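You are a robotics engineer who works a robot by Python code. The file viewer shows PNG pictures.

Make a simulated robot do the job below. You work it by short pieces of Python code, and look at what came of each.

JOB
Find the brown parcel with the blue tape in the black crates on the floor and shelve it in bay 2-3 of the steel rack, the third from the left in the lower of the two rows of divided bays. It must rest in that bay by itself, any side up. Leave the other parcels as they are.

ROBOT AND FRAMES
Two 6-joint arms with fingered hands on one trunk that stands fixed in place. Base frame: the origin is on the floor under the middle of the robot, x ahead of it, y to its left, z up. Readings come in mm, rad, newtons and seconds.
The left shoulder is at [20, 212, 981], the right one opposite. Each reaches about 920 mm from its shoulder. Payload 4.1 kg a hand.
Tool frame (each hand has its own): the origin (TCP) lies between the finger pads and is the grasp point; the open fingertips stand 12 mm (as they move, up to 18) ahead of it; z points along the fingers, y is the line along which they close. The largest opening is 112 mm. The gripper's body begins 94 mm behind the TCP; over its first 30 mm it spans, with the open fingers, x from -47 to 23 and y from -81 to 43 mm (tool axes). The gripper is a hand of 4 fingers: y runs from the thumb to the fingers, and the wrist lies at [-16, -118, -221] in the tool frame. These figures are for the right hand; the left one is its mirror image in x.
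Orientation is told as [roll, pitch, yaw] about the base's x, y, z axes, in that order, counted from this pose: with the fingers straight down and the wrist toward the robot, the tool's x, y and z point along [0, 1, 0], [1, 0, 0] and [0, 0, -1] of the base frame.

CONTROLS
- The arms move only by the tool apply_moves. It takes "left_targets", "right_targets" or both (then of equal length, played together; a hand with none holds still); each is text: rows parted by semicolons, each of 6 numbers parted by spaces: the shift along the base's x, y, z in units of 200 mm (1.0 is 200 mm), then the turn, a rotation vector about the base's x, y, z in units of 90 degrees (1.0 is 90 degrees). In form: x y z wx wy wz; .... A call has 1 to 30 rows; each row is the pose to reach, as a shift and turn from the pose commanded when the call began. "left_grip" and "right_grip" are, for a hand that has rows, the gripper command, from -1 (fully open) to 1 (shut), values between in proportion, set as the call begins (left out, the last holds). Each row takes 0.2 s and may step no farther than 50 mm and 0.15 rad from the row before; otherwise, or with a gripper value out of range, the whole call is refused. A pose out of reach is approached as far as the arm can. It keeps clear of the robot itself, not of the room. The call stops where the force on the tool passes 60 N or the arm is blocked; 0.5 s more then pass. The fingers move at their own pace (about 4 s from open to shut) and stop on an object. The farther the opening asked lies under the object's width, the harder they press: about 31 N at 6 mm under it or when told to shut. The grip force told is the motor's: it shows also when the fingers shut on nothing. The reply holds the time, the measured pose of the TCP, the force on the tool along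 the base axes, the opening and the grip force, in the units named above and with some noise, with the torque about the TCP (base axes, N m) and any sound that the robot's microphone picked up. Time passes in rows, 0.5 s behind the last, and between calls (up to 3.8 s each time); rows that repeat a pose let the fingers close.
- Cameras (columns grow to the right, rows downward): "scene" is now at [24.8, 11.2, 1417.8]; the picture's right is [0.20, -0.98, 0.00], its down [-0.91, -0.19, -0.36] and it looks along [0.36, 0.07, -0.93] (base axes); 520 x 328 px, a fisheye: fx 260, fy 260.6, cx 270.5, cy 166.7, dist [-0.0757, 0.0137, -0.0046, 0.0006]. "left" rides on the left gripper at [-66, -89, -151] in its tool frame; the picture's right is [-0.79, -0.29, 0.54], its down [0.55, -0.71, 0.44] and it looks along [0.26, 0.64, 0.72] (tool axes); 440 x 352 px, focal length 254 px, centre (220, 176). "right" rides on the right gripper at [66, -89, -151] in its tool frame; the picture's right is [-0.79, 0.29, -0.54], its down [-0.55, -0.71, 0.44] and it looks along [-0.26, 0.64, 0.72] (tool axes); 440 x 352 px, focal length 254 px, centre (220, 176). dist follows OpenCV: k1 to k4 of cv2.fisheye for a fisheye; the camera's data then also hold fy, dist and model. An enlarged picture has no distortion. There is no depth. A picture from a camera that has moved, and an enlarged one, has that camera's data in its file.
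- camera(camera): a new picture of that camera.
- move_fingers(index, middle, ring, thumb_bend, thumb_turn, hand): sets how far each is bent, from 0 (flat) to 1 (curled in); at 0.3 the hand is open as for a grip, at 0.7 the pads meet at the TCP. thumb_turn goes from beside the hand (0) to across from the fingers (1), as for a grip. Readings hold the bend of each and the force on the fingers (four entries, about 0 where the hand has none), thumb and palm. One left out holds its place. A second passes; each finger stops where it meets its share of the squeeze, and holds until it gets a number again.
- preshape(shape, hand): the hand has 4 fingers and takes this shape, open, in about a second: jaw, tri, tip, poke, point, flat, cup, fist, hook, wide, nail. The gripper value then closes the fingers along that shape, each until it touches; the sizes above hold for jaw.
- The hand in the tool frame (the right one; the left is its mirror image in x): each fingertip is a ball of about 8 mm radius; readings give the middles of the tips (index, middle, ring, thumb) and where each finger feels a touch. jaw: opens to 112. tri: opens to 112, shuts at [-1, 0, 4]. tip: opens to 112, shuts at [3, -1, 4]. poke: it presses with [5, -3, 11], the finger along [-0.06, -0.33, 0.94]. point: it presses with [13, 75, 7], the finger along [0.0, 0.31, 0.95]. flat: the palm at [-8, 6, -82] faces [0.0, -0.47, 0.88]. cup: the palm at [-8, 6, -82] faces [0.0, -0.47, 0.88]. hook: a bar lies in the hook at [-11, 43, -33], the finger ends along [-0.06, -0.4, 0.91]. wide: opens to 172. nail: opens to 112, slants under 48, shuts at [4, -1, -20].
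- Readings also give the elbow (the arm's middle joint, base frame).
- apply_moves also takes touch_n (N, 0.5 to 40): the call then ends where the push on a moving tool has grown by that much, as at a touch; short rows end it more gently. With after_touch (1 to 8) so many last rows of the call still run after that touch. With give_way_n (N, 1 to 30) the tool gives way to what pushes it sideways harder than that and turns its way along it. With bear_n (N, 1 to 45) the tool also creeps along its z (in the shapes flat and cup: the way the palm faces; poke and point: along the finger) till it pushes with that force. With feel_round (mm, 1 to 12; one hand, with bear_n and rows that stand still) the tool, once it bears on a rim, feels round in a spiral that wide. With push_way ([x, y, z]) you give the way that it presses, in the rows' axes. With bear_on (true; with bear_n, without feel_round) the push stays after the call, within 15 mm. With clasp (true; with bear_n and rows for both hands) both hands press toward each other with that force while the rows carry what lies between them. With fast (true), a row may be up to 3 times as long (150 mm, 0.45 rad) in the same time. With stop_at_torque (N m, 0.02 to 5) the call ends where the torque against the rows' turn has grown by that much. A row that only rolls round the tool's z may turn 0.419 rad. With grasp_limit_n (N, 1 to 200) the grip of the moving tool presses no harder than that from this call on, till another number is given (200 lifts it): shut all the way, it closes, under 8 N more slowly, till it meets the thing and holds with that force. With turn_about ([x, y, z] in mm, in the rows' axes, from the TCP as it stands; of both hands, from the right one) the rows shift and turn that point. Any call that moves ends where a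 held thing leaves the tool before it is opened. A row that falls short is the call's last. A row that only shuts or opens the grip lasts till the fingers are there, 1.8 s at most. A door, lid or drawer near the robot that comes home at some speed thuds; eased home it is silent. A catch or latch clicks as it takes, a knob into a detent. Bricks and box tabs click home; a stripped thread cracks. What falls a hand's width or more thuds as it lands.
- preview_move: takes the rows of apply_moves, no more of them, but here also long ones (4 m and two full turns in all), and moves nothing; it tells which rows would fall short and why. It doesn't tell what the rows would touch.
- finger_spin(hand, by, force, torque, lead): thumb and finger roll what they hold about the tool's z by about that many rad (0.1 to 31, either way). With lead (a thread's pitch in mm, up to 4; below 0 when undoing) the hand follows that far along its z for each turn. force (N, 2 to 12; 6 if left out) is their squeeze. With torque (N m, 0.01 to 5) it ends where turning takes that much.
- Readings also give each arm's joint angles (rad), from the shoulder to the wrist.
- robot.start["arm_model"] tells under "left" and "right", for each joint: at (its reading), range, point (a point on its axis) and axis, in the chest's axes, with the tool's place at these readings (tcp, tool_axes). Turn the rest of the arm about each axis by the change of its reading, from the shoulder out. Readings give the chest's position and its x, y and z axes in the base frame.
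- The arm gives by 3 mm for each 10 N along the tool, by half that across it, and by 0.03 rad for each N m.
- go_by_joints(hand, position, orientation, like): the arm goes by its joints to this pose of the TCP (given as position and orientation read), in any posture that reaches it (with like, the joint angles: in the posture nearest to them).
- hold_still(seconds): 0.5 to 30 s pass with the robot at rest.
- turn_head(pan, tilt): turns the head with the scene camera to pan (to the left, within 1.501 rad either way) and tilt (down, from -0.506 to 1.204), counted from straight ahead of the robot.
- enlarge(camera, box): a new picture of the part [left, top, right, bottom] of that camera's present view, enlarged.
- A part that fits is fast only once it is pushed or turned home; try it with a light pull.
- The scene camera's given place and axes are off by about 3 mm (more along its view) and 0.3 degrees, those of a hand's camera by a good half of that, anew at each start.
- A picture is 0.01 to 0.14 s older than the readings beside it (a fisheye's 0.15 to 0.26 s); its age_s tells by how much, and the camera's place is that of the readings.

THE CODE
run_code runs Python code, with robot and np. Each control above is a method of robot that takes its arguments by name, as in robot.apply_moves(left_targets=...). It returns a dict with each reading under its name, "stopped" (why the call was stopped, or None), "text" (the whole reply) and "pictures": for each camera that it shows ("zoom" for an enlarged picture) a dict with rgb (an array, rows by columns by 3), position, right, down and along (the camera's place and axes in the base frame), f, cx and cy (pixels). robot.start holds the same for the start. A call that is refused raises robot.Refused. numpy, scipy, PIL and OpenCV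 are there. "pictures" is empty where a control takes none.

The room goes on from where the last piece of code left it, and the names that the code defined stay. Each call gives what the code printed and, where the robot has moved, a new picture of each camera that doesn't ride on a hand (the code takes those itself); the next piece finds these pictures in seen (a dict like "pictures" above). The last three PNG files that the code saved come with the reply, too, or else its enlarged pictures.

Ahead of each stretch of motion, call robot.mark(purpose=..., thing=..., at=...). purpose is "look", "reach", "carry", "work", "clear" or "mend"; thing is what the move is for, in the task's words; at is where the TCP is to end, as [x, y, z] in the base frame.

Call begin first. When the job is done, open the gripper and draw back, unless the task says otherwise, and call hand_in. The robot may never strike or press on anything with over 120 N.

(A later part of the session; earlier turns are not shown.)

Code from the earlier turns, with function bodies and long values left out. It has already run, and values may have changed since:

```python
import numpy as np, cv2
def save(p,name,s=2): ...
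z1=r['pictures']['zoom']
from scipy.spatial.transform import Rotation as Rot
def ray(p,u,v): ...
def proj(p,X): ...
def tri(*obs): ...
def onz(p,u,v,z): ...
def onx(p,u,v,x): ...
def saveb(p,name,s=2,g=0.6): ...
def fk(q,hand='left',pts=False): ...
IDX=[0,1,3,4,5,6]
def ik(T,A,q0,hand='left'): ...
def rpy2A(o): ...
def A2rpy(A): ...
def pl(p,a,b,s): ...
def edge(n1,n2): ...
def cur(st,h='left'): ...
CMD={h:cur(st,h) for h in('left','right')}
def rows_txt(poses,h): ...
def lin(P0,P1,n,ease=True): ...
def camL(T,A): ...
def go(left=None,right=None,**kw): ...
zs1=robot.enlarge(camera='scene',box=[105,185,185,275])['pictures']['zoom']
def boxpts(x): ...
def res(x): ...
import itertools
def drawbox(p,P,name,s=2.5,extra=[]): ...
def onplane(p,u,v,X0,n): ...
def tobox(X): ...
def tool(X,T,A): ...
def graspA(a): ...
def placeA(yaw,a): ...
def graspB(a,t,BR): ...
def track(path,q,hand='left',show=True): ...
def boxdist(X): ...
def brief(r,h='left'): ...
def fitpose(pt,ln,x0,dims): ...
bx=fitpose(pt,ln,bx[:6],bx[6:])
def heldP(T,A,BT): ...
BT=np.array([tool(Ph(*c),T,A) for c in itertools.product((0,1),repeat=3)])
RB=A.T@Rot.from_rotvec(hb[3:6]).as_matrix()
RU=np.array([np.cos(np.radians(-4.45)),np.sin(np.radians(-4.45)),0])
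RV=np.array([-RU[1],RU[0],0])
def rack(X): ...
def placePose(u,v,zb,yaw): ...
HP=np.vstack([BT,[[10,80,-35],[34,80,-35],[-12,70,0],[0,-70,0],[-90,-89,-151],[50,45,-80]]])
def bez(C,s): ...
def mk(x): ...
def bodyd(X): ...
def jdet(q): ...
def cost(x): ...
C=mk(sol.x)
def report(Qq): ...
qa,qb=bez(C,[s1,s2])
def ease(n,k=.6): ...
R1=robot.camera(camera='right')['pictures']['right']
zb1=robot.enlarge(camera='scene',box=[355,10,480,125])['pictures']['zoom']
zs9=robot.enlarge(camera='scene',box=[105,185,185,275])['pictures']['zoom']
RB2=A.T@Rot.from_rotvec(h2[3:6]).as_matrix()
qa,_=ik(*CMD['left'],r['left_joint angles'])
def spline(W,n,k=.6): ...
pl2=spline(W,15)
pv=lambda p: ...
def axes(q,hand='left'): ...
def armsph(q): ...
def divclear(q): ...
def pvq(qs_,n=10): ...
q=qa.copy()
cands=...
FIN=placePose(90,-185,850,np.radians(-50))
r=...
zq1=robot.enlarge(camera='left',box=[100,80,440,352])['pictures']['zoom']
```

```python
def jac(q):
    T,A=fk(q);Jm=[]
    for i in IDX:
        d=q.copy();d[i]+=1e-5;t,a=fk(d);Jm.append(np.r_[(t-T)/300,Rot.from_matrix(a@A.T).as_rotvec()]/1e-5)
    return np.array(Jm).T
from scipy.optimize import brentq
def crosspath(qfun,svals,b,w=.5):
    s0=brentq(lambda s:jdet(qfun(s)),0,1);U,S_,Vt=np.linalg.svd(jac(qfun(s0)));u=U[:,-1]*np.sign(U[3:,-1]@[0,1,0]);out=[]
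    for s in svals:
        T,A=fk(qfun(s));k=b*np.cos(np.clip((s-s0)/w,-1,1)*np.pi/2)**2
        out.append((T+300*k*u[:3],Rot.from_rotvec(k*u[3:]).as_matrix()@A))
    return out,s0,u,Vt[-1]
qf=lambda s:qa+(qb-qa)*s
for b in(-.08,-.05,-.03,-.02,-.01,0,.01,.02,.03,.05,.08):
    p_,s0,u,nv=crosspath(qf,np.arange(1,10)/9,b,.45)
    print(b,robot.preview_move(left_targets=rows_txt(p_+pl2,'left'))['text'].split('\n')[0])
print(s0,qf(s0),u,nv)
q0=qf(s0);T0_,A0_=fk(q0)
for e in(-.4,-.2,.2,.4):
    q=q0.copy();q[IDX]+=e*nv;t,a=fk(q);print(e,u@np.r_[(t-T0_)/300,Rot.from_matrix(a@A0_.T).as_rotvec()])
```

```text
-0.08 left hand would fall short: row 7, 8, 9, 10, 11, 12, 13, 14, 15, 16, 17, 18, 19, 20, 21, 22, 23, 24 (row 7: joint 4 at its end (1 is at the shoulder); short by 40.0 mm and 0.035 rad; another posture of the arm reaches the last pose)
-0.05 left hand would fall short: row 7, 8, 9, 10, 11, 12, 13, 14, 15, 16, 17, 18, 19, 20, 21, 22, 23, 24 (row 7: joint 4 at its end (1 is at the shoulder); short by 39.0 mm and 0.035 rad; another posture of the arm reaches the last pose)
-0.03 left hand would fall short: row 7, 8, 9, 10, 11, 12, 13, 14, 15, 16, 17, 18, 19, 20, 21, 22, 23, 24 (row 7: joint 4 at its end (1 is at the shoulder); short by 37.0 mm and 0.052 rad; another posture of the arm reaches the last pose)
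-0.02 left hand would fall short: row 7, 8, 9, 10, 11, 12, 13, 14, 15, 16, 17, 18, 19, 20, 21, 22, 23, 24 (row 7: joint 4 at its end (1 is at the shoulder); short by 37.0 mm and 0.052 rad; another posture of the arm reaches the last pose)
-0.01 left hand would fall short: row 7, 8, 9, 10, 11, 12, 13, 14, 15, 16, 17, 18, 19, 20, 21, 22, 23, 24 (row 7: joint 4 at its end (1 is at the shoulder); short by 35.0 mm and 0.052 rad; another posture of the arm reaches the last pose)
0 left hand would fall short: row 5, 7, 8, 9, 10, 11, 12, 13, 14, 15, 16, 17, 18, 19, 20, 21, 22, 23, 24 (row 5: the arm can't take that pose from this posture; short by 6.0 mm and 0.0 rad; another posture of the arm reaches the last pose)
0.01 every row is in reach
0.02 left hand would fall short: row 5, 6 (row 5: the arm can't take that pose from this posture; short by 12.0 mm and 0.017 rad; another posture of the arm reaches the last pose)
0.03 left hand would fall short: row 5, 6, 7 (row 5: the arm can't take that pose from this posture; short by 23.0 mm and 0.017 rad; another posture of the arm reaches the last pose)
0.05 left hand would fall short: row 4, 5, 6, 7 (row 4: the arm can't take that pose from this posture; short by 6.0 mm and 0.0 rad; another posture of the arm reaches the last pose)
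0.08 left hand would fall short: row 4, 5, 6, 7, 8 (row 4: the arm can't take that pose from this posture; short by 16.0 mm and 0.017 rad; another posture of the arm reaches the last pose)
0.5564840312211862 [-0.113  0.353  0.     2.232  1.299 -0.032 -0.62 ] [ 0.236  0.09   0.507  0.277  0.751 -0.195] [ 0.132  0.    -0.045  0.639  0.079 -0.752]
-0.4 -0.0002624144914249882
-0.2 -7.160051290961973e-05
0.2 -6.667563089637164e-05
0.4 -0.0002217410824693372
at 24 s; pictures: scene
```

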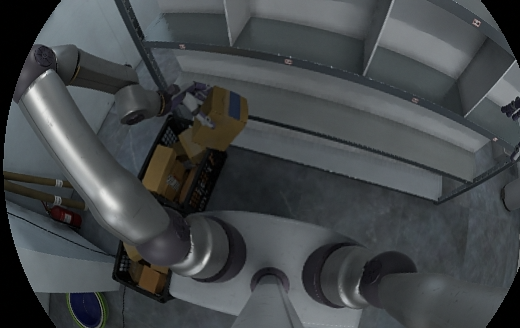

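```python
RB=Rot.from_matrix([RB,RB2]).mean().as_matrix();CT=np.array([20.5,-1,38.5])
BT=np.array([CT+RB@((np.array(c)-.5)*bx[6:]) for c in itertools.product((0,1),repeat=3)]);HP[:8]=BT
sv=np.array([.07,.17,.28,.39,.5,.61,.72,.83,.93,1])
def leg2(P0):
    W=[P0,fk(bez(C,14.6/16)[0]),placePose(-90,-108,894,np.radians(-54)),placePose(-8,-165,894,np.radians(-52)),placePose(88,-185,872,np.radians(-50))]
    return spline(W,16)
pl2=leg2(fk(qb))
for b in(.005,.008,.01,.012,.015,.018,.022):
    p_,s0,u,nv=crosspath(qf,sv,b,.45)
    print(b,robot.preview_move(left_targets=rows_txt(p_+pl2,'left'))['text'].split('\n')[0])
Q=track(pl2,qb,show=False);report(Q)
for (Tt,At),q in zip(pl2,Q):
    X=rack(Tt+HP@At.T);print((np.hypot(np.minimum(X[:,0],0),X[:,1]).min().round(),divclear(q).min().round()),end=' ')
```

```text
0.005 every row is in reach
0.008 every row is in reach
0.01 every row is in reach
0.012 every row is in reach
0.015 left hand would fall short: row 6 (row 6: the arm can't take that pose from this posture; short by 16.0 mm and 0.017 rad; another posture of the arm reaches the last pose)
0.018 left hand would fall short: row 6 (row 6: the arm can't take that pose from this posture; short by 20.0 mm and 0.017 rad; another posture of the arm reaches the last pose)
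0.022 left hand would fall short: row 6 (row 6: the arm can't take that pose from this posture; short by 22.0 mm and 0.017 rad; another posture of the arm reaches the last pose)
[439. -33. 953.] [-0.85  0.19  0.45] [-0.64  0.4   2.2   1.11 -0.39  0.09] det 0.38 u -77.0 body 229.0 zmin 816.0 elb [ 163.  224. 1325.] wr [ 281.   88. 1107.] tq [-58. 139.  25.]
[441. -51. 957.] [-0.88  0.18  0.46] [-0.69  0.43  2.19  1.09 -0.45  0.17] det 0.44 u -72.0 body 233.0 zmin 821.0 elb [ 165.  208. 1324.] wr [ 277.   69. 1105.] tq [-54. 146.  23.]
[443. -74. 962.] [-0.91  0.16  0.47] [-0.75  0.47  2.17  1.08 -0.51  0.26] det 0.53 u -67.0 body 234.0 zmin 828.0 elb [ 167.  189. 1323.] wr [ 273.   46. 1102.] tq [-49. 156.  22.]
[ 446. -101.  968.] [-0.96  0.14  0.49] [-0.82  0.53  2.14  1.07 -0.59  0.35] det 0.64 u -61.0 body 229.0 zmin 836.0 elb [ 169.  165. 1320.] wr [ 267.   19. 1098.] tq [-43. 168.  19.]
[ 450. -131.  975.] [-1.02  0.11  0.52] [-0.89  0.59  2.1   1.05 -0.68  0.44] det 0.78 u -54.0 body 223.0 zmin 847.0 elb [ 170.  136. 1314.] wr [ 260.  -12. 1090.] tq [-35. 184.  17.]
[ 454. -163.  983.] [-1.1   0.09  0.55] [-0.95  0.67  2.05  1.04 -0.78  0.54] det 0.95 u -48.0 body 215.0 zmin 860.0 elb [ 170.  104. 1305.] wr [ 253.  -46. 1079.] tq [-27. 203.  14.]
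[ 460. -197.  991.] [-1.18  0.06  0.58] [-1.01  0.76  1.97  1.03 -0.89  0.62] det 1.15 u -40.0 body 209.0 zmin 875.0 elb [ 170.   69. 1291.] wr [ 248.  -82. 1065.] tq [-18. 224.  11.]
[ 470. -229.  997.] [-1.26  0.03  0.61] [-1.04  0.85  1.86  1.04 -0.96  0.65] det 1.34 u -28.0 body 209.0 zmin 889.0 elb [ 172.   38. 1274.] wr [ 251. -119. 1053.] tq [-11. 239.   8.]
[ 488. -259. 1002.] [-1.3   0.02  0.63] [-1.05  0.93  1.71  1.07 -0.97  0.62] det 1.49 u -6.0 body 222.0 zmin 895.0 elb [ 179.   17. 1257.] wr [ 265. -152. 1047.] tq [ -7. 247.   7.]
[ 513. -283. 1003.] [-1.31  0.02  0.65] [-1.02  0.99  1.55  1.11 -0.93  0.52] det 1.55 u 21.0 body 246.0 zmin 897.0 elb [ 191.    4. 1240.] wr [ 288. -179. 1048.] tq [ -7. 248.   7.]
[ 541. -301. 1001.] [-1.29  0.02  0.66] [-0.99  1.05  1.39  1.17 -0.87  0.39] det 1.53 u 50.0 body 275.0 zmin 895.0 elb [ 206.   -5. 1222.] wr [ 316. -200. 1049.] tq [ -8. 246.   7.]
[ 569. -314.  997.] [-1.28  0.03  0.66] [-0.96  1.11  1.24  1.23 -0.82  0.28] det 1.48 u 79.0 body 303.0 zmin 891.0 elb [ 221.  -13. 1202.] wr [ 343. -215. 1048.] tq [ -9. 244.   7.]
[ 595. -323.  992.] [-1.28  0.03  0.67] [-0.92  1.17  1.11  1.28 -0.78  0.19] det 1.39 u 105.0 body 329.0 zmin 886.0 elb [ 234.  -20. 1181.] wr [ 368. -226. 1043.] tq [ -9. 243.   7.]
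[ 617. -329.  986.] [-1.28  0.03  0.68] [-0.9   1.23  0.98  1.32 -0.75  0.11] det 1.29 u 128.0 body 351.0 zmin 880.0 elb [ 246.  -25. 1161.] wr [ 389. -234. 1037.] tq [ -9. 244.   7.]
[ 635. -333.  981.] [-1.29  0.03  0.69] [-0.87  1.28  0.88  1.36 -0.73  0.04] det 1.19 u 146.0 body 369.0 zmin 875.0 elb [ 255.  -29. 1143.] wr [ 407. -240. 1031.] tq [ -9. 244.   7.]
[ 648. -336.  978.] [-1.29  0.03  0.69] [-0.86  1.32  0.79  1.39 -0.71 -0.02] det 1.10 u 159.0 body 381.0 zmin 872.0 elb [ 262.  -32. 1128.] wr [ 419. -244. 1027.] tq [ -9. 244.   7.]
(np.float64(100.0), np.float64(180.0)) (np.float64(86.0), np.float64(164.0)) (np.float64(72.0), np.float64(145.0)) (np.float64(61.0), np.float64(123.0)) (np.float64(59.0), np.float64(101.0)) (np.float64(70.0), np.float64(81.0)) (np.float64(72.0), np.float64(67.0)) (np.float64(67.0), np.float64(60.0)) (np.float64(63.0), np.float64(58.0)) (np.float64(52.0), np.float64(44.0)) (np.float64(51.0), np.float64(39.0)) (np.float64(60.0), np.float64(46.0)) (np.float64(58.0), np.float64(43.0)) (np.float64(60.0), np.float64(45.0)) (np.float64(63.0), np.float64(48.0)) (np.float64(65.0), np.float64(50.0))
at 24 s; pictures: scene
```

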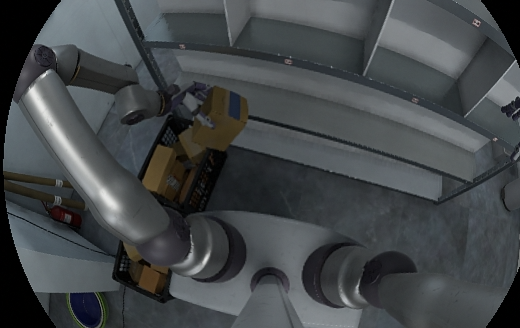

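```python
p_,s0,u,nv=crosspath(qf,sv,.011,.45)
robot.mark(purpose='carry',thing='brown parcel with the blue tape',at=FIN[0].round().tolist())
r=go(left=p_);brief(r);print(qb,p_[-1][0],A2rpy(p_[-1][1]))
zq1=robot.enlarge(camera='left',box=[100,80,440,352])['pictures']['zoom'];drawbox(zq1,heldP(*cur(r),BT),'zq.png')
```

```text
stopped None t 26.7
  left_position [438.4, -22.3, 949.8]
  left_orientation [-0.83, 0.198, 0.44]
  left_force [0.3, -0.1, -4.2]
  left_ft_torque [0.04, -0.03, 0.02]
  left_gripper_width 94.5
  left_grip_force 31.5
  left_shape jaw
  left_bend [0.35, 0.36, 0.36, 0.37, 0.97]
  left_finger forces [31.4, 9.3, 6.2, 0.0, 44.8, 0.0]
  left_fingertips [[-10.8, 57.1, 4.1], [11.0, 54.3, 4.9], [33.5, 56.2, 0.4], [-1.7, -58.3, 3.4]]
  left_touch [[-11.8, 49.3, -27.5], [11.4, 50.5, 5.8], [34.3, 50.6, -0.3], [-3.1, -51.0, -24.3]]
  left_joint angles [-0.609, 0.389, 0.0, 2.211, 1.124, -0.367, 0.052]
  left_elbow [165.6, 231.3, 1324.4]
  left joints allow a turn about the tool's z of [0.0, 0.0]
[-0.594  0.378  0.     2.207  1.141 -0.35   0.021] [437.828 -19.921 950.388] [-0.829  0.201  0.437]
at 27 s; pictures: scene, zq.png
```

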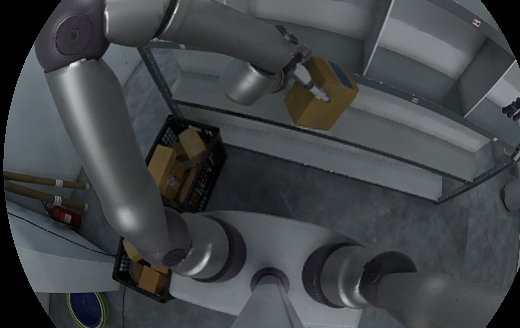

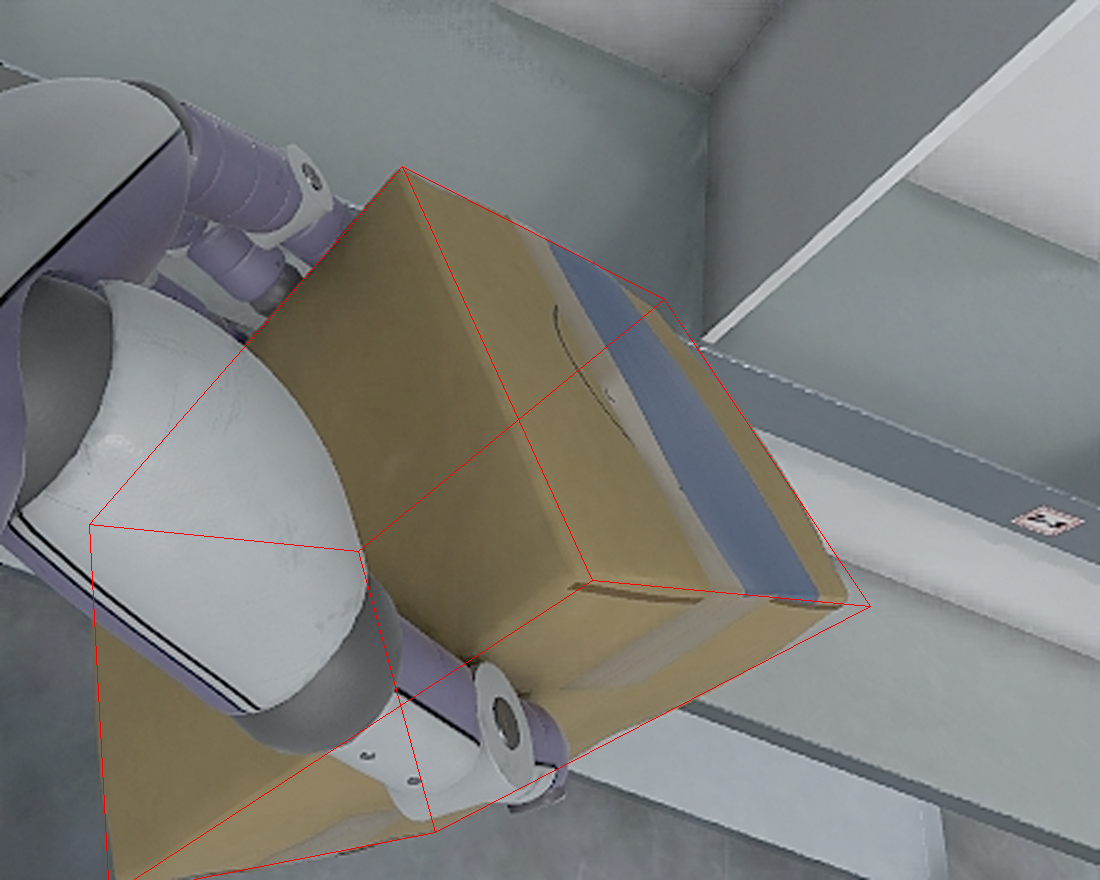

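```python
print([rack(onz(zq1,u/2.5,v/2.5,850)).round(1) for u,v in[(709,341),(710,95),(1098,262),(1098,505)]])
X,e=tri((zq1,1048/2.5,520/2.5),(R1,266/2.5,337/2.5));print(rack(X),e)
X,e=tri((zq1,709/2.5,341/2.5),(zb1,51/2,752/2));print(rack(X),e)
CMD['left']=cur(r)
def tilt(P_,deg):
    T,A=P_;c=T+A@CT;A2=A@Rot.from_rotvec([0,np.radians(deg),0]).as_matrix();return c-A2@CT,A2
W=[CMD['left'],tilt(placePose(-132,-5,878,np.radians(-60)),21),tilt(placePose(-98,-115,898,np.radians(-55)),15),tilt(placePose(-10,-172,895,np.radians(-52)),8),placePose(89,-185,866,np.radians(-50))]
pl2=spline(W,16)
Q=track(pl2,r['left_joint angles'],show=False);report(Q)
for (Tt,At),q in zip(pl2,Q):
    X=rack(Tt+HP@At.T);print(int(np.hypot(np.minimum(X[:,0],0),X[:,1]).min()),int(divclear(q).min()),end=' | ')
print(robot.preview_move(left_targets=rows_txt(pl2,'left'))['text'])
```

```text
[array([[  3.8,  -0.7, 850. ]]), array([[191.1,   2.3, 850. ]]), array([[ 190. , -262.3,  850. ]]), array([[   0.1, -203.3,  850. ]])]
[[  -4.857 -191.818  834.33 ]] [1.3, 1.3]
[[ -2.617   3.133 855.135]] [1.1, 1.1]
[440. -35. 955.] [-0.84  0.17  0.45] [-0.64  0.4   2.19  1.15 -0.4   0.05] det 0.40 u -75.0 body 231.0 zmin 817.0 elb [ 163.  222. 1325.] wr [ 281.   83. 1109.] tq [-53. 136.  23.]
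[443. -53. 962.] [-0.85  0.14  0.46] [-0.7   0.43  2.17  1.17 -0.46  0.06] det 0.48 u -71.0 body 236.0 zmin 826.0 elb [ 163.  208. 1325.] wr [ 277.   63. 1111.] tq [-44. 140.  19.]
[446. -76. 970.] [-0.87  0.1   0.47] [-0.76  0.47  2.13  1.2  -0.52  0.07] det 0.58 u -65.0 body 232.0 zmin 836.0 elb [ 164.  190. 1324.] wr [ 272.   37. 1113.] tq [-33. 145.  15.]
[ 450. -102.  980.] [-0.89  0.07  0.49] [-0.82  0.51  2.07  1.24 -0.59  0.07] det 0.71 u -59.0 body 228.0 zmin 847.0 elb [ 165.  169. 1322.] wr [ 268.    7. 1115.] tq [-22. 151.  11.]
[ 453. -133.  989.] [-0.91  0.04  0.51] [-0.88  0.57  2.    1.29 -0.65  0.06] det 0.85 u -52.0 body 224.0 zmin 859.0 elb [ 165.  145. 1318.] wr [ 263.  -27. 1116.] tq [-13. 157.   8.]
[ 455. -167.  997.] [-0.94  0.02  0.53] [-0.94  0.63  1.91  1.35 -0.71  0.05] det 1.02 u -46.0 body 221.0 zmin 869.0 elb [ 165.  119. 1312.] wr [ 259.  -64. 1118.] tq [ -8. 165.   6.]
[ 458. -203. 1004.] [-0.97  0.02  0.56] [-0.99  0.7   1.8   1.41 -0.75  0.03] det 1.18 u -39.0 body 221.0 zmin 877.0 elb [ 167.   91. 1302.] wr [ 257. -102. 1118.] tq [ -7. 173.   6.]
[ 466. -238. 1009.] [-1.    0.02  0.59] [-1.01  0.78  1.67  1.47 -0.78  0.  ] det 1.34 u -27.0 body 226.0 zmin 883.0 elb [ 170.   65. 1289.] wr [ 261. -140. 1117.] tq [ -9. 182.   6.]
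[ 483. -269. 1012.] [-1.04  0.03  0.62] [-1.02  0.86  1.53  1.5  -0.8  -0.02] det 1.45 u -8.0 body 240.0 zmin 888.0 elb [ 179.   40. 1272.] wr [ 274. -172. 1112.] tq [-10. 191.   7.]
[ 509. -293. 1011.] [-1.08  0.03  0.64] [-1.01  0.94  1.39  1.5  -0.8  -0.03] det 1.51 u 20.0 body 261.0 zmin 890.0 elb [ 192.   19. 1251.] wr [ 295. -198. 1104.] tq [-10. 201.   7.]
[ 539. -311. 1008.] [-1.13  0.03  0.65] [-0.98  1.03  1.25  1.49 -0.79 -0.04] det 1.50 u 52.0 body 287.0 zmin 890.0 elb [ 207.    2. 1227.] wr [ 321. -217. 1092.] tq [-10. 211.   7.]
[ 568. -323. 1002.] [-1.17  0.03  0.66] [-0.95  1.11  1.13  1.46 -0.78 -0.04] det 1.44 u 81.0 body 313.0 zmin 886.0 elb [ 222.  -10. 1203.] wr [ 347. -229. 1076.] tq [ -9. 220.   7.]
[ 595. -329.  993.] [-1.21  0.02  0.67] [-0.92  1.18  1.03  1.43 -0.76 -0.02] det 1.36 u 108.0 body 336.0 zmin 881.0 elb [ 236.  -19. 1180.] wr [ 371. -236. 1060.] tq [ -9. 228.   7.]
[ 617. -333.  985.] [-1.24  0.02  0.68] [-0.89  1.24  0.94  1.41 -0.74 -0.01] det 1.27 u 130.0 body 355.0 zmin 875.0 elb [ 247.  -26. 1158.] wr [ 391. -240. 1044.] tq [ -9. 235.   7.]
[ 636. -335.  977.] [-1.27  0.03  0.69] [-0.87  1.29  0.86  1.39 -0.72 -0.  ] det 1.17 u 148.0 body 371.0 zmin 870.0 elb [ 256.  -30. 1139.] wr [ 408. -242. 1031.] tq [ -9. 241.   7.]
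[ 649. -336.  972.] [-1.29  0.03  0.69] [-0.85  1.33  0.79  1.38 -0.71 -0.  ] det 1.09 u 160.0 body 382.0 zmin 866.0 elb [ 263.  -34. 1124.] wr [ 420. -244. 1021.] tq [ -9. 244.   7.]
97 178 | 83 161 | 69 141 | 58 119 | 59 97 | 75 78 | 72 68 | 73 67 | 69 62 | 61 52 | 59 49 | 67 54 | 63 49 | 63 49 | 64 50 | 65 50 | every row is in reach
left fingertips at the last pose, as now bent (base frame): [[696.0, -304.0, 979.0], [691.0, -302.0, 958.0], [685.0, -293.0, 938.0], [605.0, -375.0, 974.0]]
at 27 s; pictures: scene
```

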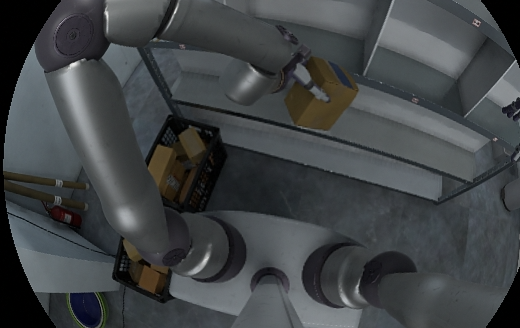

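```python
W[-1]=placePose(89,-185,869,np.radians(-50));pl2=spline(W,16)
FIN=placePose(89,-185,852,np.radians(-50))
robot.mark(purpose='carry',thing='brown parcel with the blue tape',at=FIN[0].round().tolist())
r=go(left=pl2);brief(r);print(pl2[-1][0],A2rpy(pl2[-1][1]))
Ph=heldP(*cur(r),BT)
zq1=robot.enlarge(camera='left',box=[100,80,440,352])['pictures']['zoom'];drawbox(zq1,Ph,'zq.png')
zr3=robot.enlarge(camera='right',box=[20,0,240,176])['pictures']['zoom'];drawbox(zr3,Ph,'zr3.png')
zb2=robot.enlarge(camera='scene',box=[390,25,480,115])['pictures']['zoom'];drawbox(zb2,Ph,'zb2.png',2)
```

```text
stopped None t 30.6
  left_position [648.1, -337.3, 977.0]
  left_orientation [-1.286, 0.023, 0.687]
  left_force [-0.1, 0.4, -3.6]
  left_ft_torque [0.1, 0.09, 0.03]
  left_gripper_width 95.0
  left_grip_force 31.1
  left_shape jaw
  left_bend [0.35, 0.37, 0.36, 0.37, 0.97]
  left_finger forces [28.8, 8.2, 5.5, 0.0, 42.2, 0.1]
  left_fingertips [[-10.8, 57.1, 4.1], [11.0, 54.3, 4.9], [32.6, 55.7, -0.5], [-0.9, -60.2, 2.0]]
  left_touch [[-11.8, 47.6, -27.8], [10.9, 48.6, 5.1], [33.4, 49.9, 0.2], [-3.4, -52.0, -25.0]]
  left_joint angles [-0.855, 1.326, 0.0, 0.796, 1.381, -0.703, -0.007]
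  left_elbow [262.2, -29.7, 1129.8]
  left joints allow a turn about the tool's z of [3.142, -1.047]
[ 648.778 -336.188  974.859] [-1.288  0.026  0.694]
at 31 s; pictures: scene, zq.png, zr3.png, zb2.png
```

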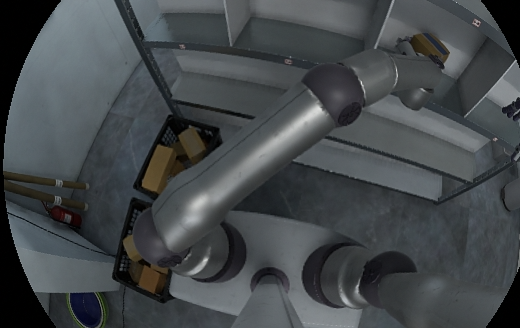

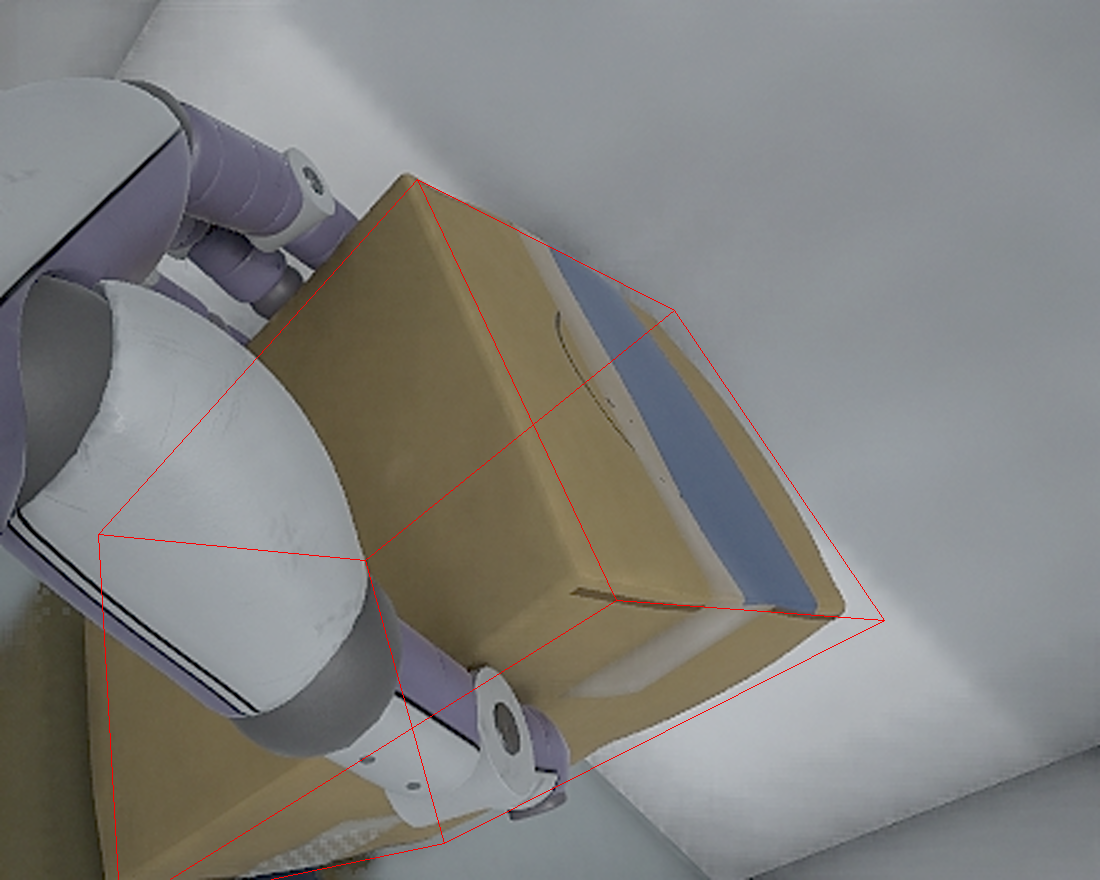

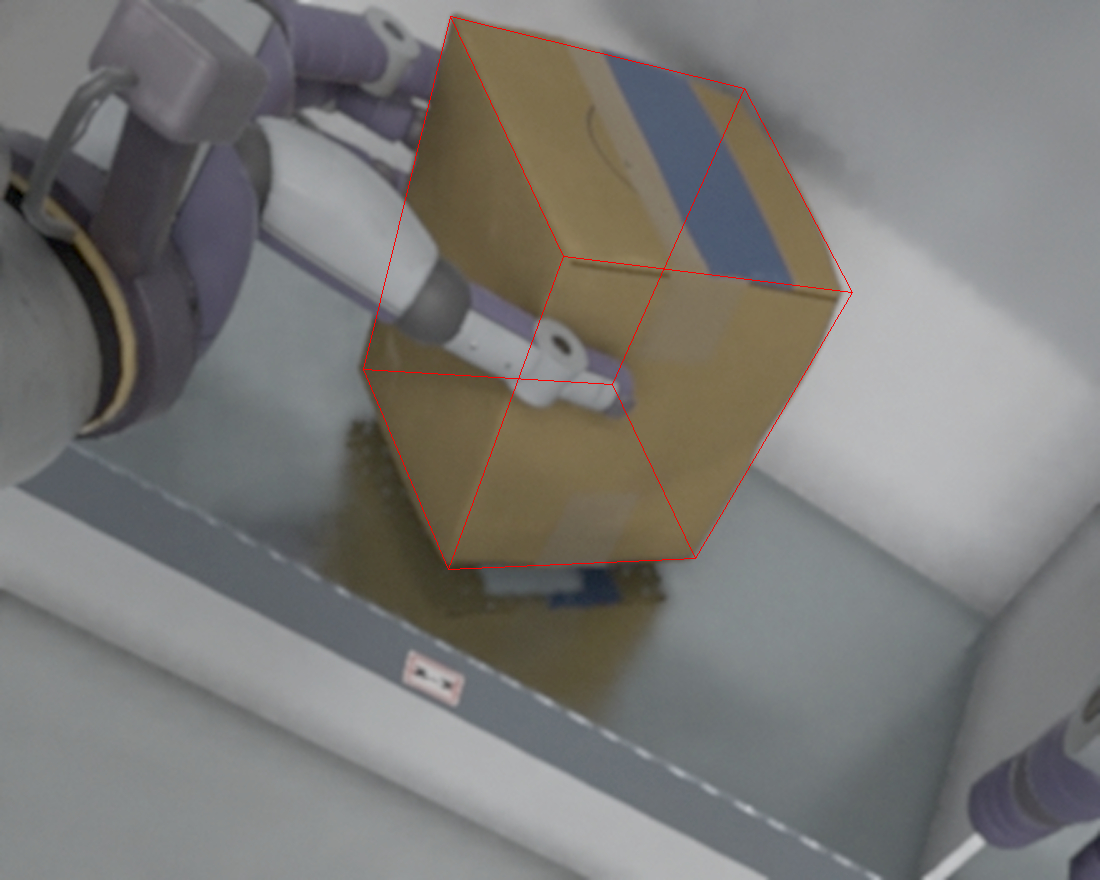

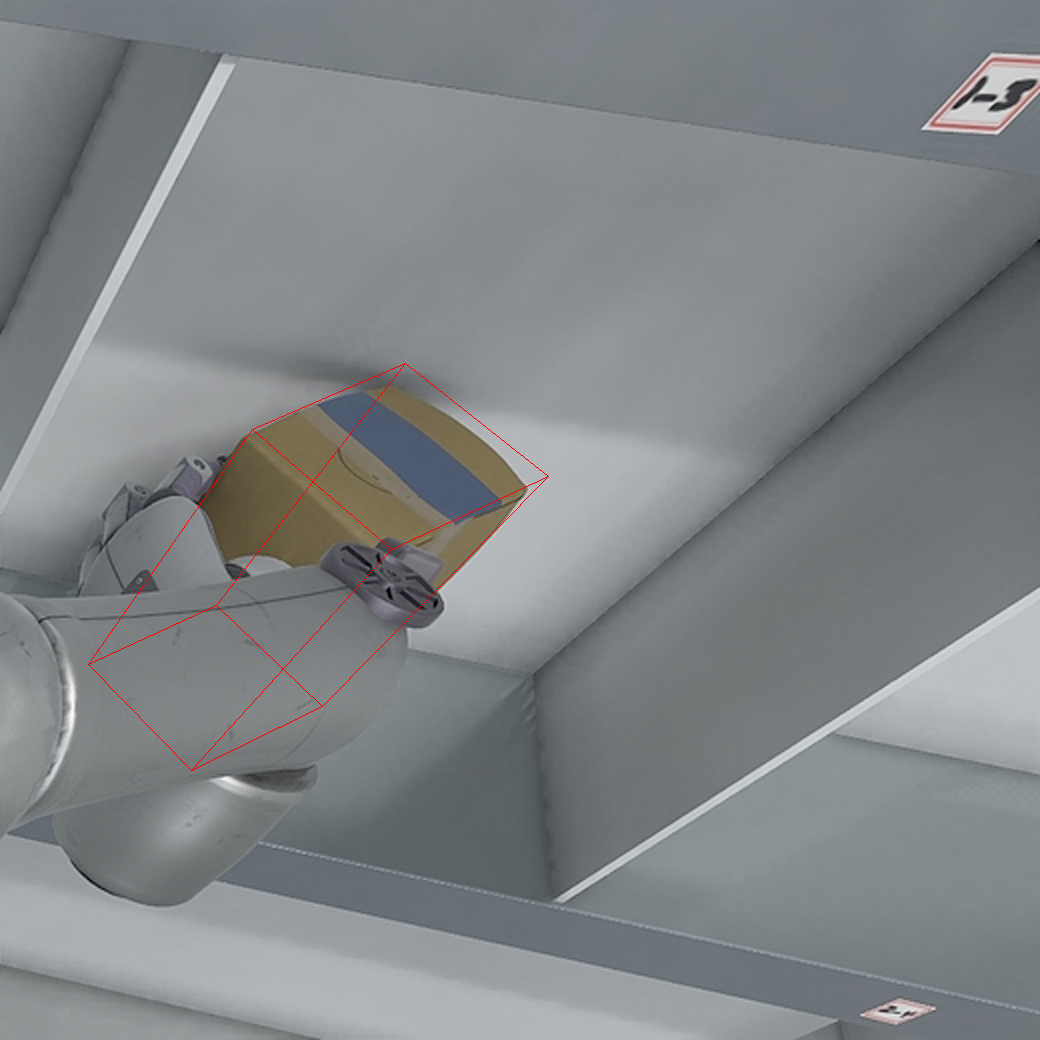

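```python
T,A=CMD['left']
path=[(T+RU*3*min(1,d/12)+[0,0,-d],A) for d in(5,10,14,17,20,23,26,29)]
robot.mark(purpose='carry',thing='brown parcel with the blue tape',at=(T+RU*3+[0,0,-20]).round().tolist())
r=go(left=path,touch_n=3.5);brief(r)
Ph=heldP(*cur(r),BT);print(rack(np.array([Ph(i,1,k) for i in(0,1) for k in(0,1)])))
zr3=robot.enlarge(camera='right',box=[20,0,240,176])['pictures']['zoom'];saveb(zr3,'zr3.png',2.5,.7)
```

```text
stopped stopped in row 4 (left hand): the force on the tool changed by as much as was asked; the commanded pose now lies on the row's line, as far along as the tool got t 32.0
  left_position [650.0, -336.1, 964.1]
  left_orientation [-1.286, 0.023, 0.687]
  left_force [-0.8, -0.2, -2.9]
  left_ft_torque [0.12, 0.02, 0.05]
  left_gripper_width 94.2
  left_grip_force 31.7
  left_shape jaw
  left_bend [0.35, 0.37, 0.37, 0.38, 0.97]
  left_finger forces [28.6, 8.5, 5.8, 0.1, 41.9, 0.0]
  left_fingertips [[-10.8, 57.1, 4.1], [11.0, 54.3, 4.9], [32.6, 55.7, -0.5], [-2.2, -59.7, 2.2]]
  left_touch [[-12.5, 49.2, -28.9], [10.8, 49.2, 6.0], [32.9, 49.8, 0.7], [-2.8, -52.1, -24.6]]
  left_joint angles [-0.848, 1.349, 0.0, 0.792, 1.354, -0.702, 0.023]
  left_elbow [262.6, -34.0, 1119.9]
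  left joints allow a turn about the tool's z of [3.142, -1.047]
[[ 161.567 -189.862  858.234]
 [  93.051 -256.186  857.974]
 [  87.243 -113.081  858.401]
 [  18.726 -179.404  858.141]]
at 32 s; pictures: scene, zr3.png
```

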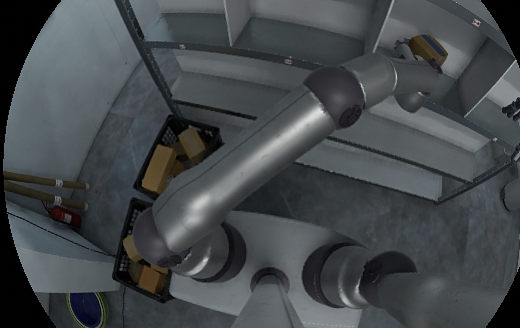

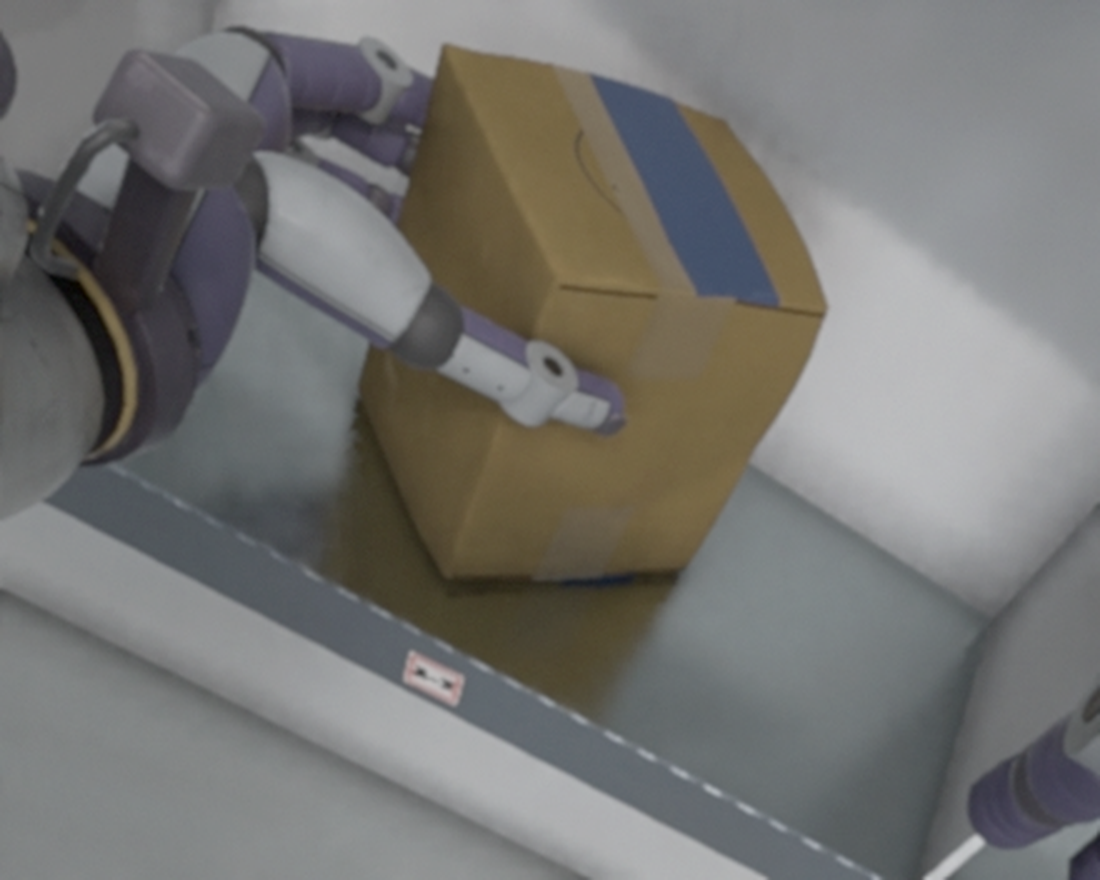

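```python
CMD['left']=cur(r);T,A=CMD['left']
END=(T-RU*185+RV*25+[0,0,20],A);path=lin(CMD['left'],END,8)
print(robot.preview_move(left_targets=rows_txt(path,'left'))['text'])
robot.mark(purpose='clear',thing='brown parcel with the blue tape',at=END[0].round().tolist())
r=robot.preshape(shape='wide',hand='left');brief(r)
zr4=robot.enlarge(camera='right',box=[20,0,240,176])['pictures']['zoom'];saveb(zr4,'zr4.png',2.5,.7)
o=T+A@BT[0];Rw=A@RB
def pd(X):
    b=(X-o)@Rw;return np.linalg.norm(np.maximum(0,np.maximum(-b-3,b-bx[6:]-3)))
cl=[min(pd(T+s*(END[0]-T)+A@np.array(tp)) for s in np.linspace(0,1,60))-8 for tp in r['left_fingertips']];print(cl)
if max(r['left_finger forces'])<1 and min(cl)>8:
    r=go(left=path);brief(r)
    zr5=robot.enlarge(camera='right',box=[20,0,240,176])['pictures']['zoom'];saveb(zr5,'zr5.png',2.5,.7)
    L9=robot.camera(camera='left')['pictures']['left'];saveb(L9,'l9.png',2.5,.7)
```

```text
every row is in reach
left fingertips at the last pose, as now bent (base frame): [[517.0, -265.0, 992.0], [512.0, -263.0, 971.0], [504.0, -255.0, 951.0], [424.0, -336.0, 987.0]]
stopped None t 32.9
  left_position [650.1, -335.9, 964.5]
  left_orientation [-1.294, 0.026, 0.686]
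  left_force [-0.1, 0.2, -0.2]
  left_ft_torque [-0.02, -0.01, 0.01]
  left_gripper_width 160.7
  left_grip_force 0.0
  left_shape wide
  left_bend [0.12, 0.16, 0.13, 0.0, 1.0]
  left_finger forces [0.0, 0.1, 0.0, 0.0, 0.1, 0.0]
  left_fingertips [[-14.3, 93.0, -17.9], [11.0, 89.5, -15.2], [36.9, 90.7, -21.0], [-0.5, -91.4, -15.1]]
  left_joint angles [-0.85, 1.349, 0.0, 0.794, 1.351, -0.703, 0.031]
  left_elbow [262.6, -34.0, 1119.9]
[np.float64(19.475223090532843), np.float64(19.014128478431378), np.float64(27.454375789704017), np.float64(30.579894486301953)]
stopped None t 35.2
  left_position [467.9, -296.0, 984.6]
  left_orientation [-1.294, 0.026, 0.686]
  left_force [-0.3, 0.5, -0.2]
  left_ft_torque [-0.03, 0.01, 0.03]
  left_gripper_width 168.7
  left_grip_force 0.1
  left_shape wide
  left_bend [0.12, 0.14, 0.11, 0.0, 1.0]
  left_finger forces [0.1, 0.0, 0.1, 0.0, 0.0, 0.0]
  left_fingertips [[-14.9, 92.8, -18.8], [10.6, 93.6, -19.0], [36.3, 92.5, -23.6], [0.3, -91.8, -18.2]]
  left_joint angles [-1.122, 1.033, 0.0, 1.573, 1.215, -1.026, 0.539]
  left_elbow [166.3, -20.0, 1234.8]
  left joints allow a turn about the tool's z of [4.014, -1.571]
at 35 s; pictures: scene, zr4.png, zr5.png, l9.png
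```

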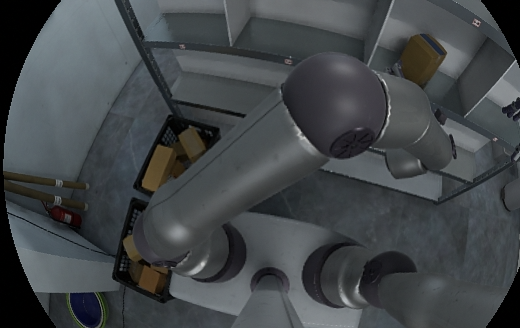

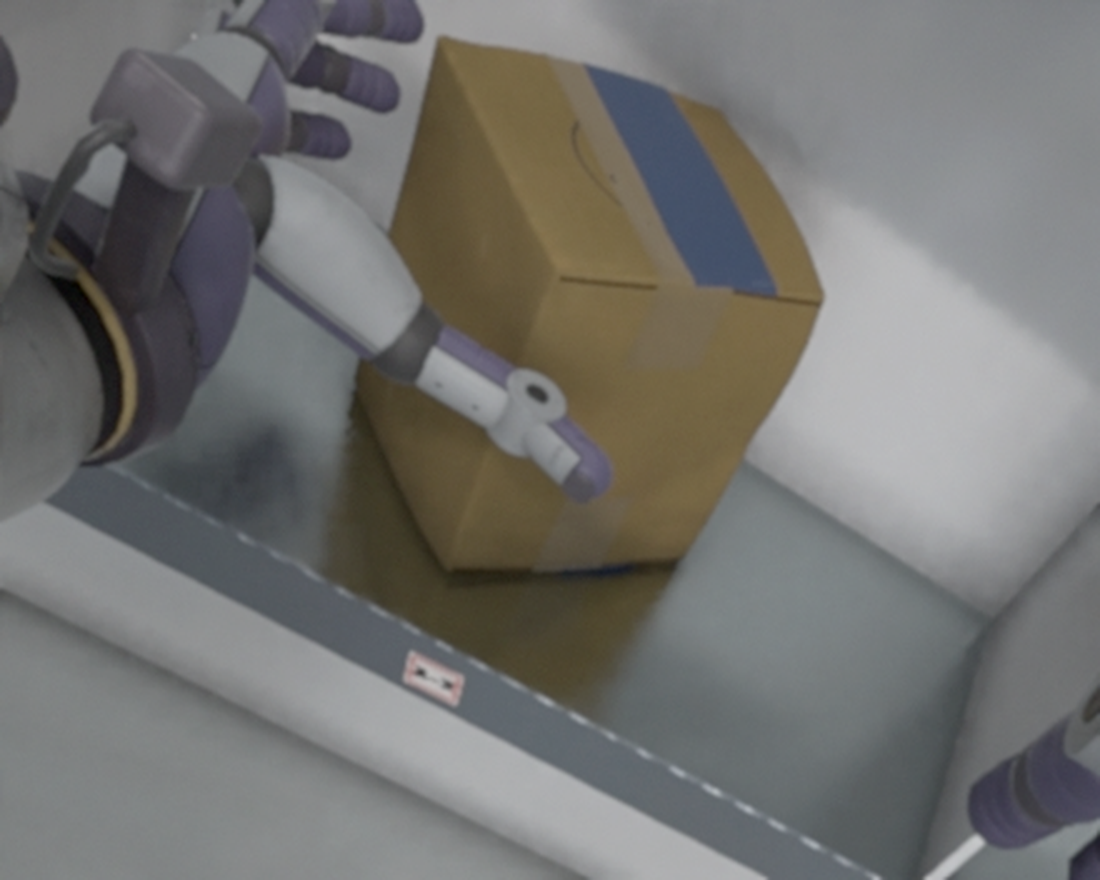

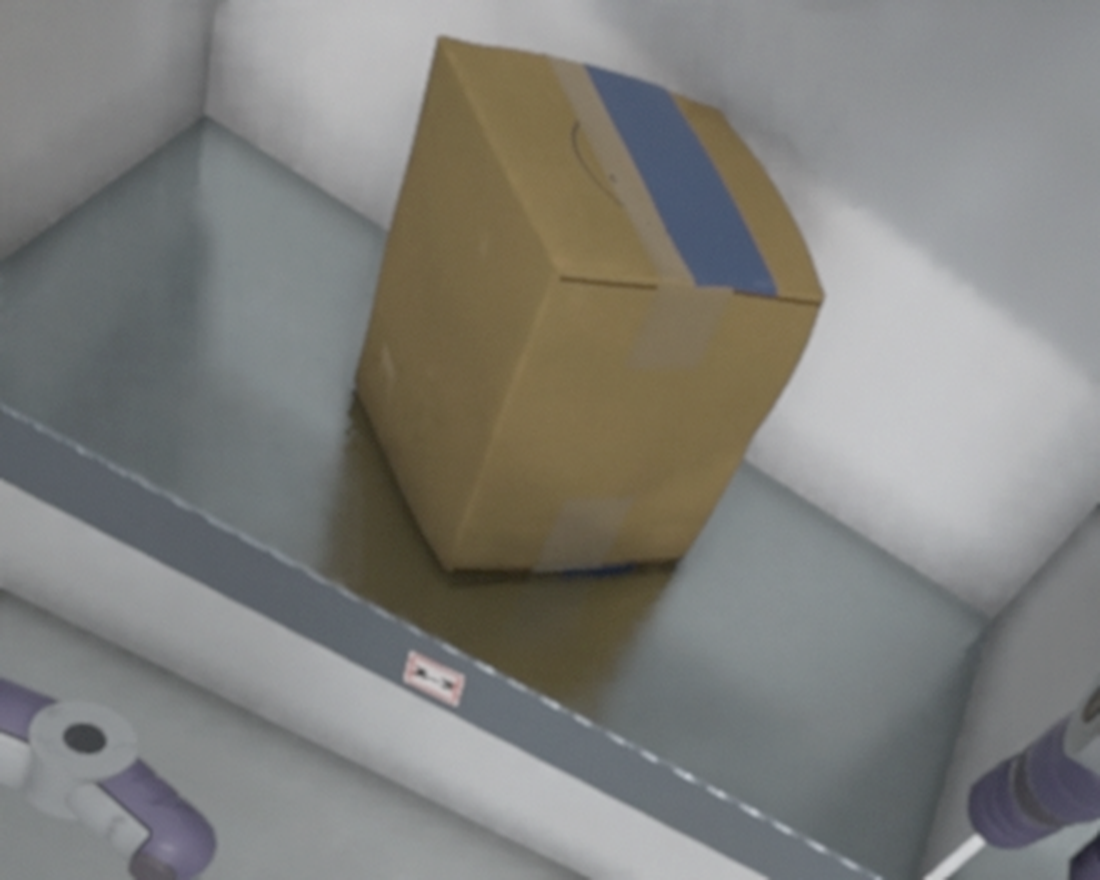

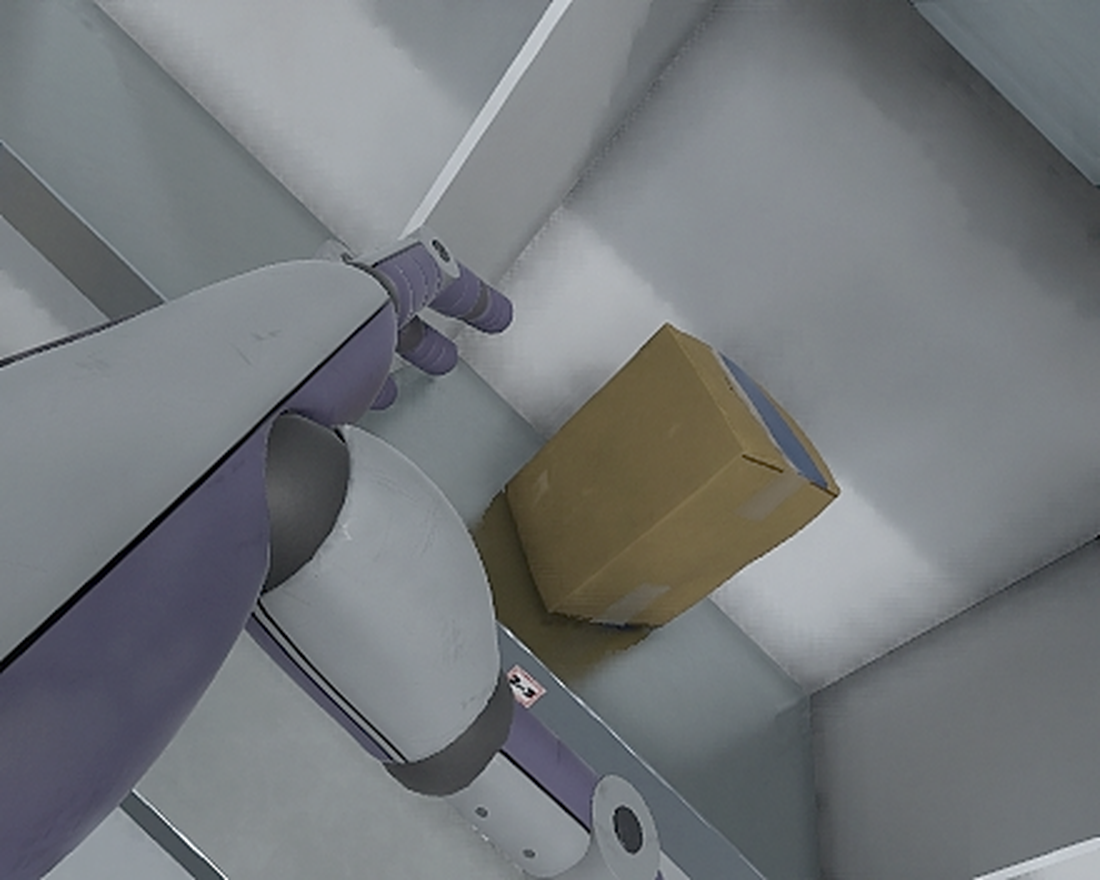

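```python
f1=robot.enlarge(camera='scene',box=[120,100,240,220])['pictures']['zoom']
f2=robot.enlarge(camera='scene',box=[105,185,185,275])['pictures']['zoom']
saveb({'rgb':np.hstack([z1['rgb'],f1['rgb']])},'c1.png',1.4);saveb({'rgb':np.hstack([zs1['rgb'],f2['rgb']])},'c2.png',1.4)
print([rack(onz(zr5,u/2.5,v/2.5,853)).round() for u,v in[(450,570),(682,560),(356,385)]])
print('neighbour corner moved sideways',np.linalg.norm(onz(zs1,375/2,732/2,365)-onz(zs9,393/2,752/2,365)))
```

```text
[array([[  32., -178.,  853.]]), array([[ 104., -253.,  853.]]), array([[  94., -110.,  853.]])]
neighbour corner moved sideways 13.89096389233273
at 35 s; pictures: c1.png, c2.png
```

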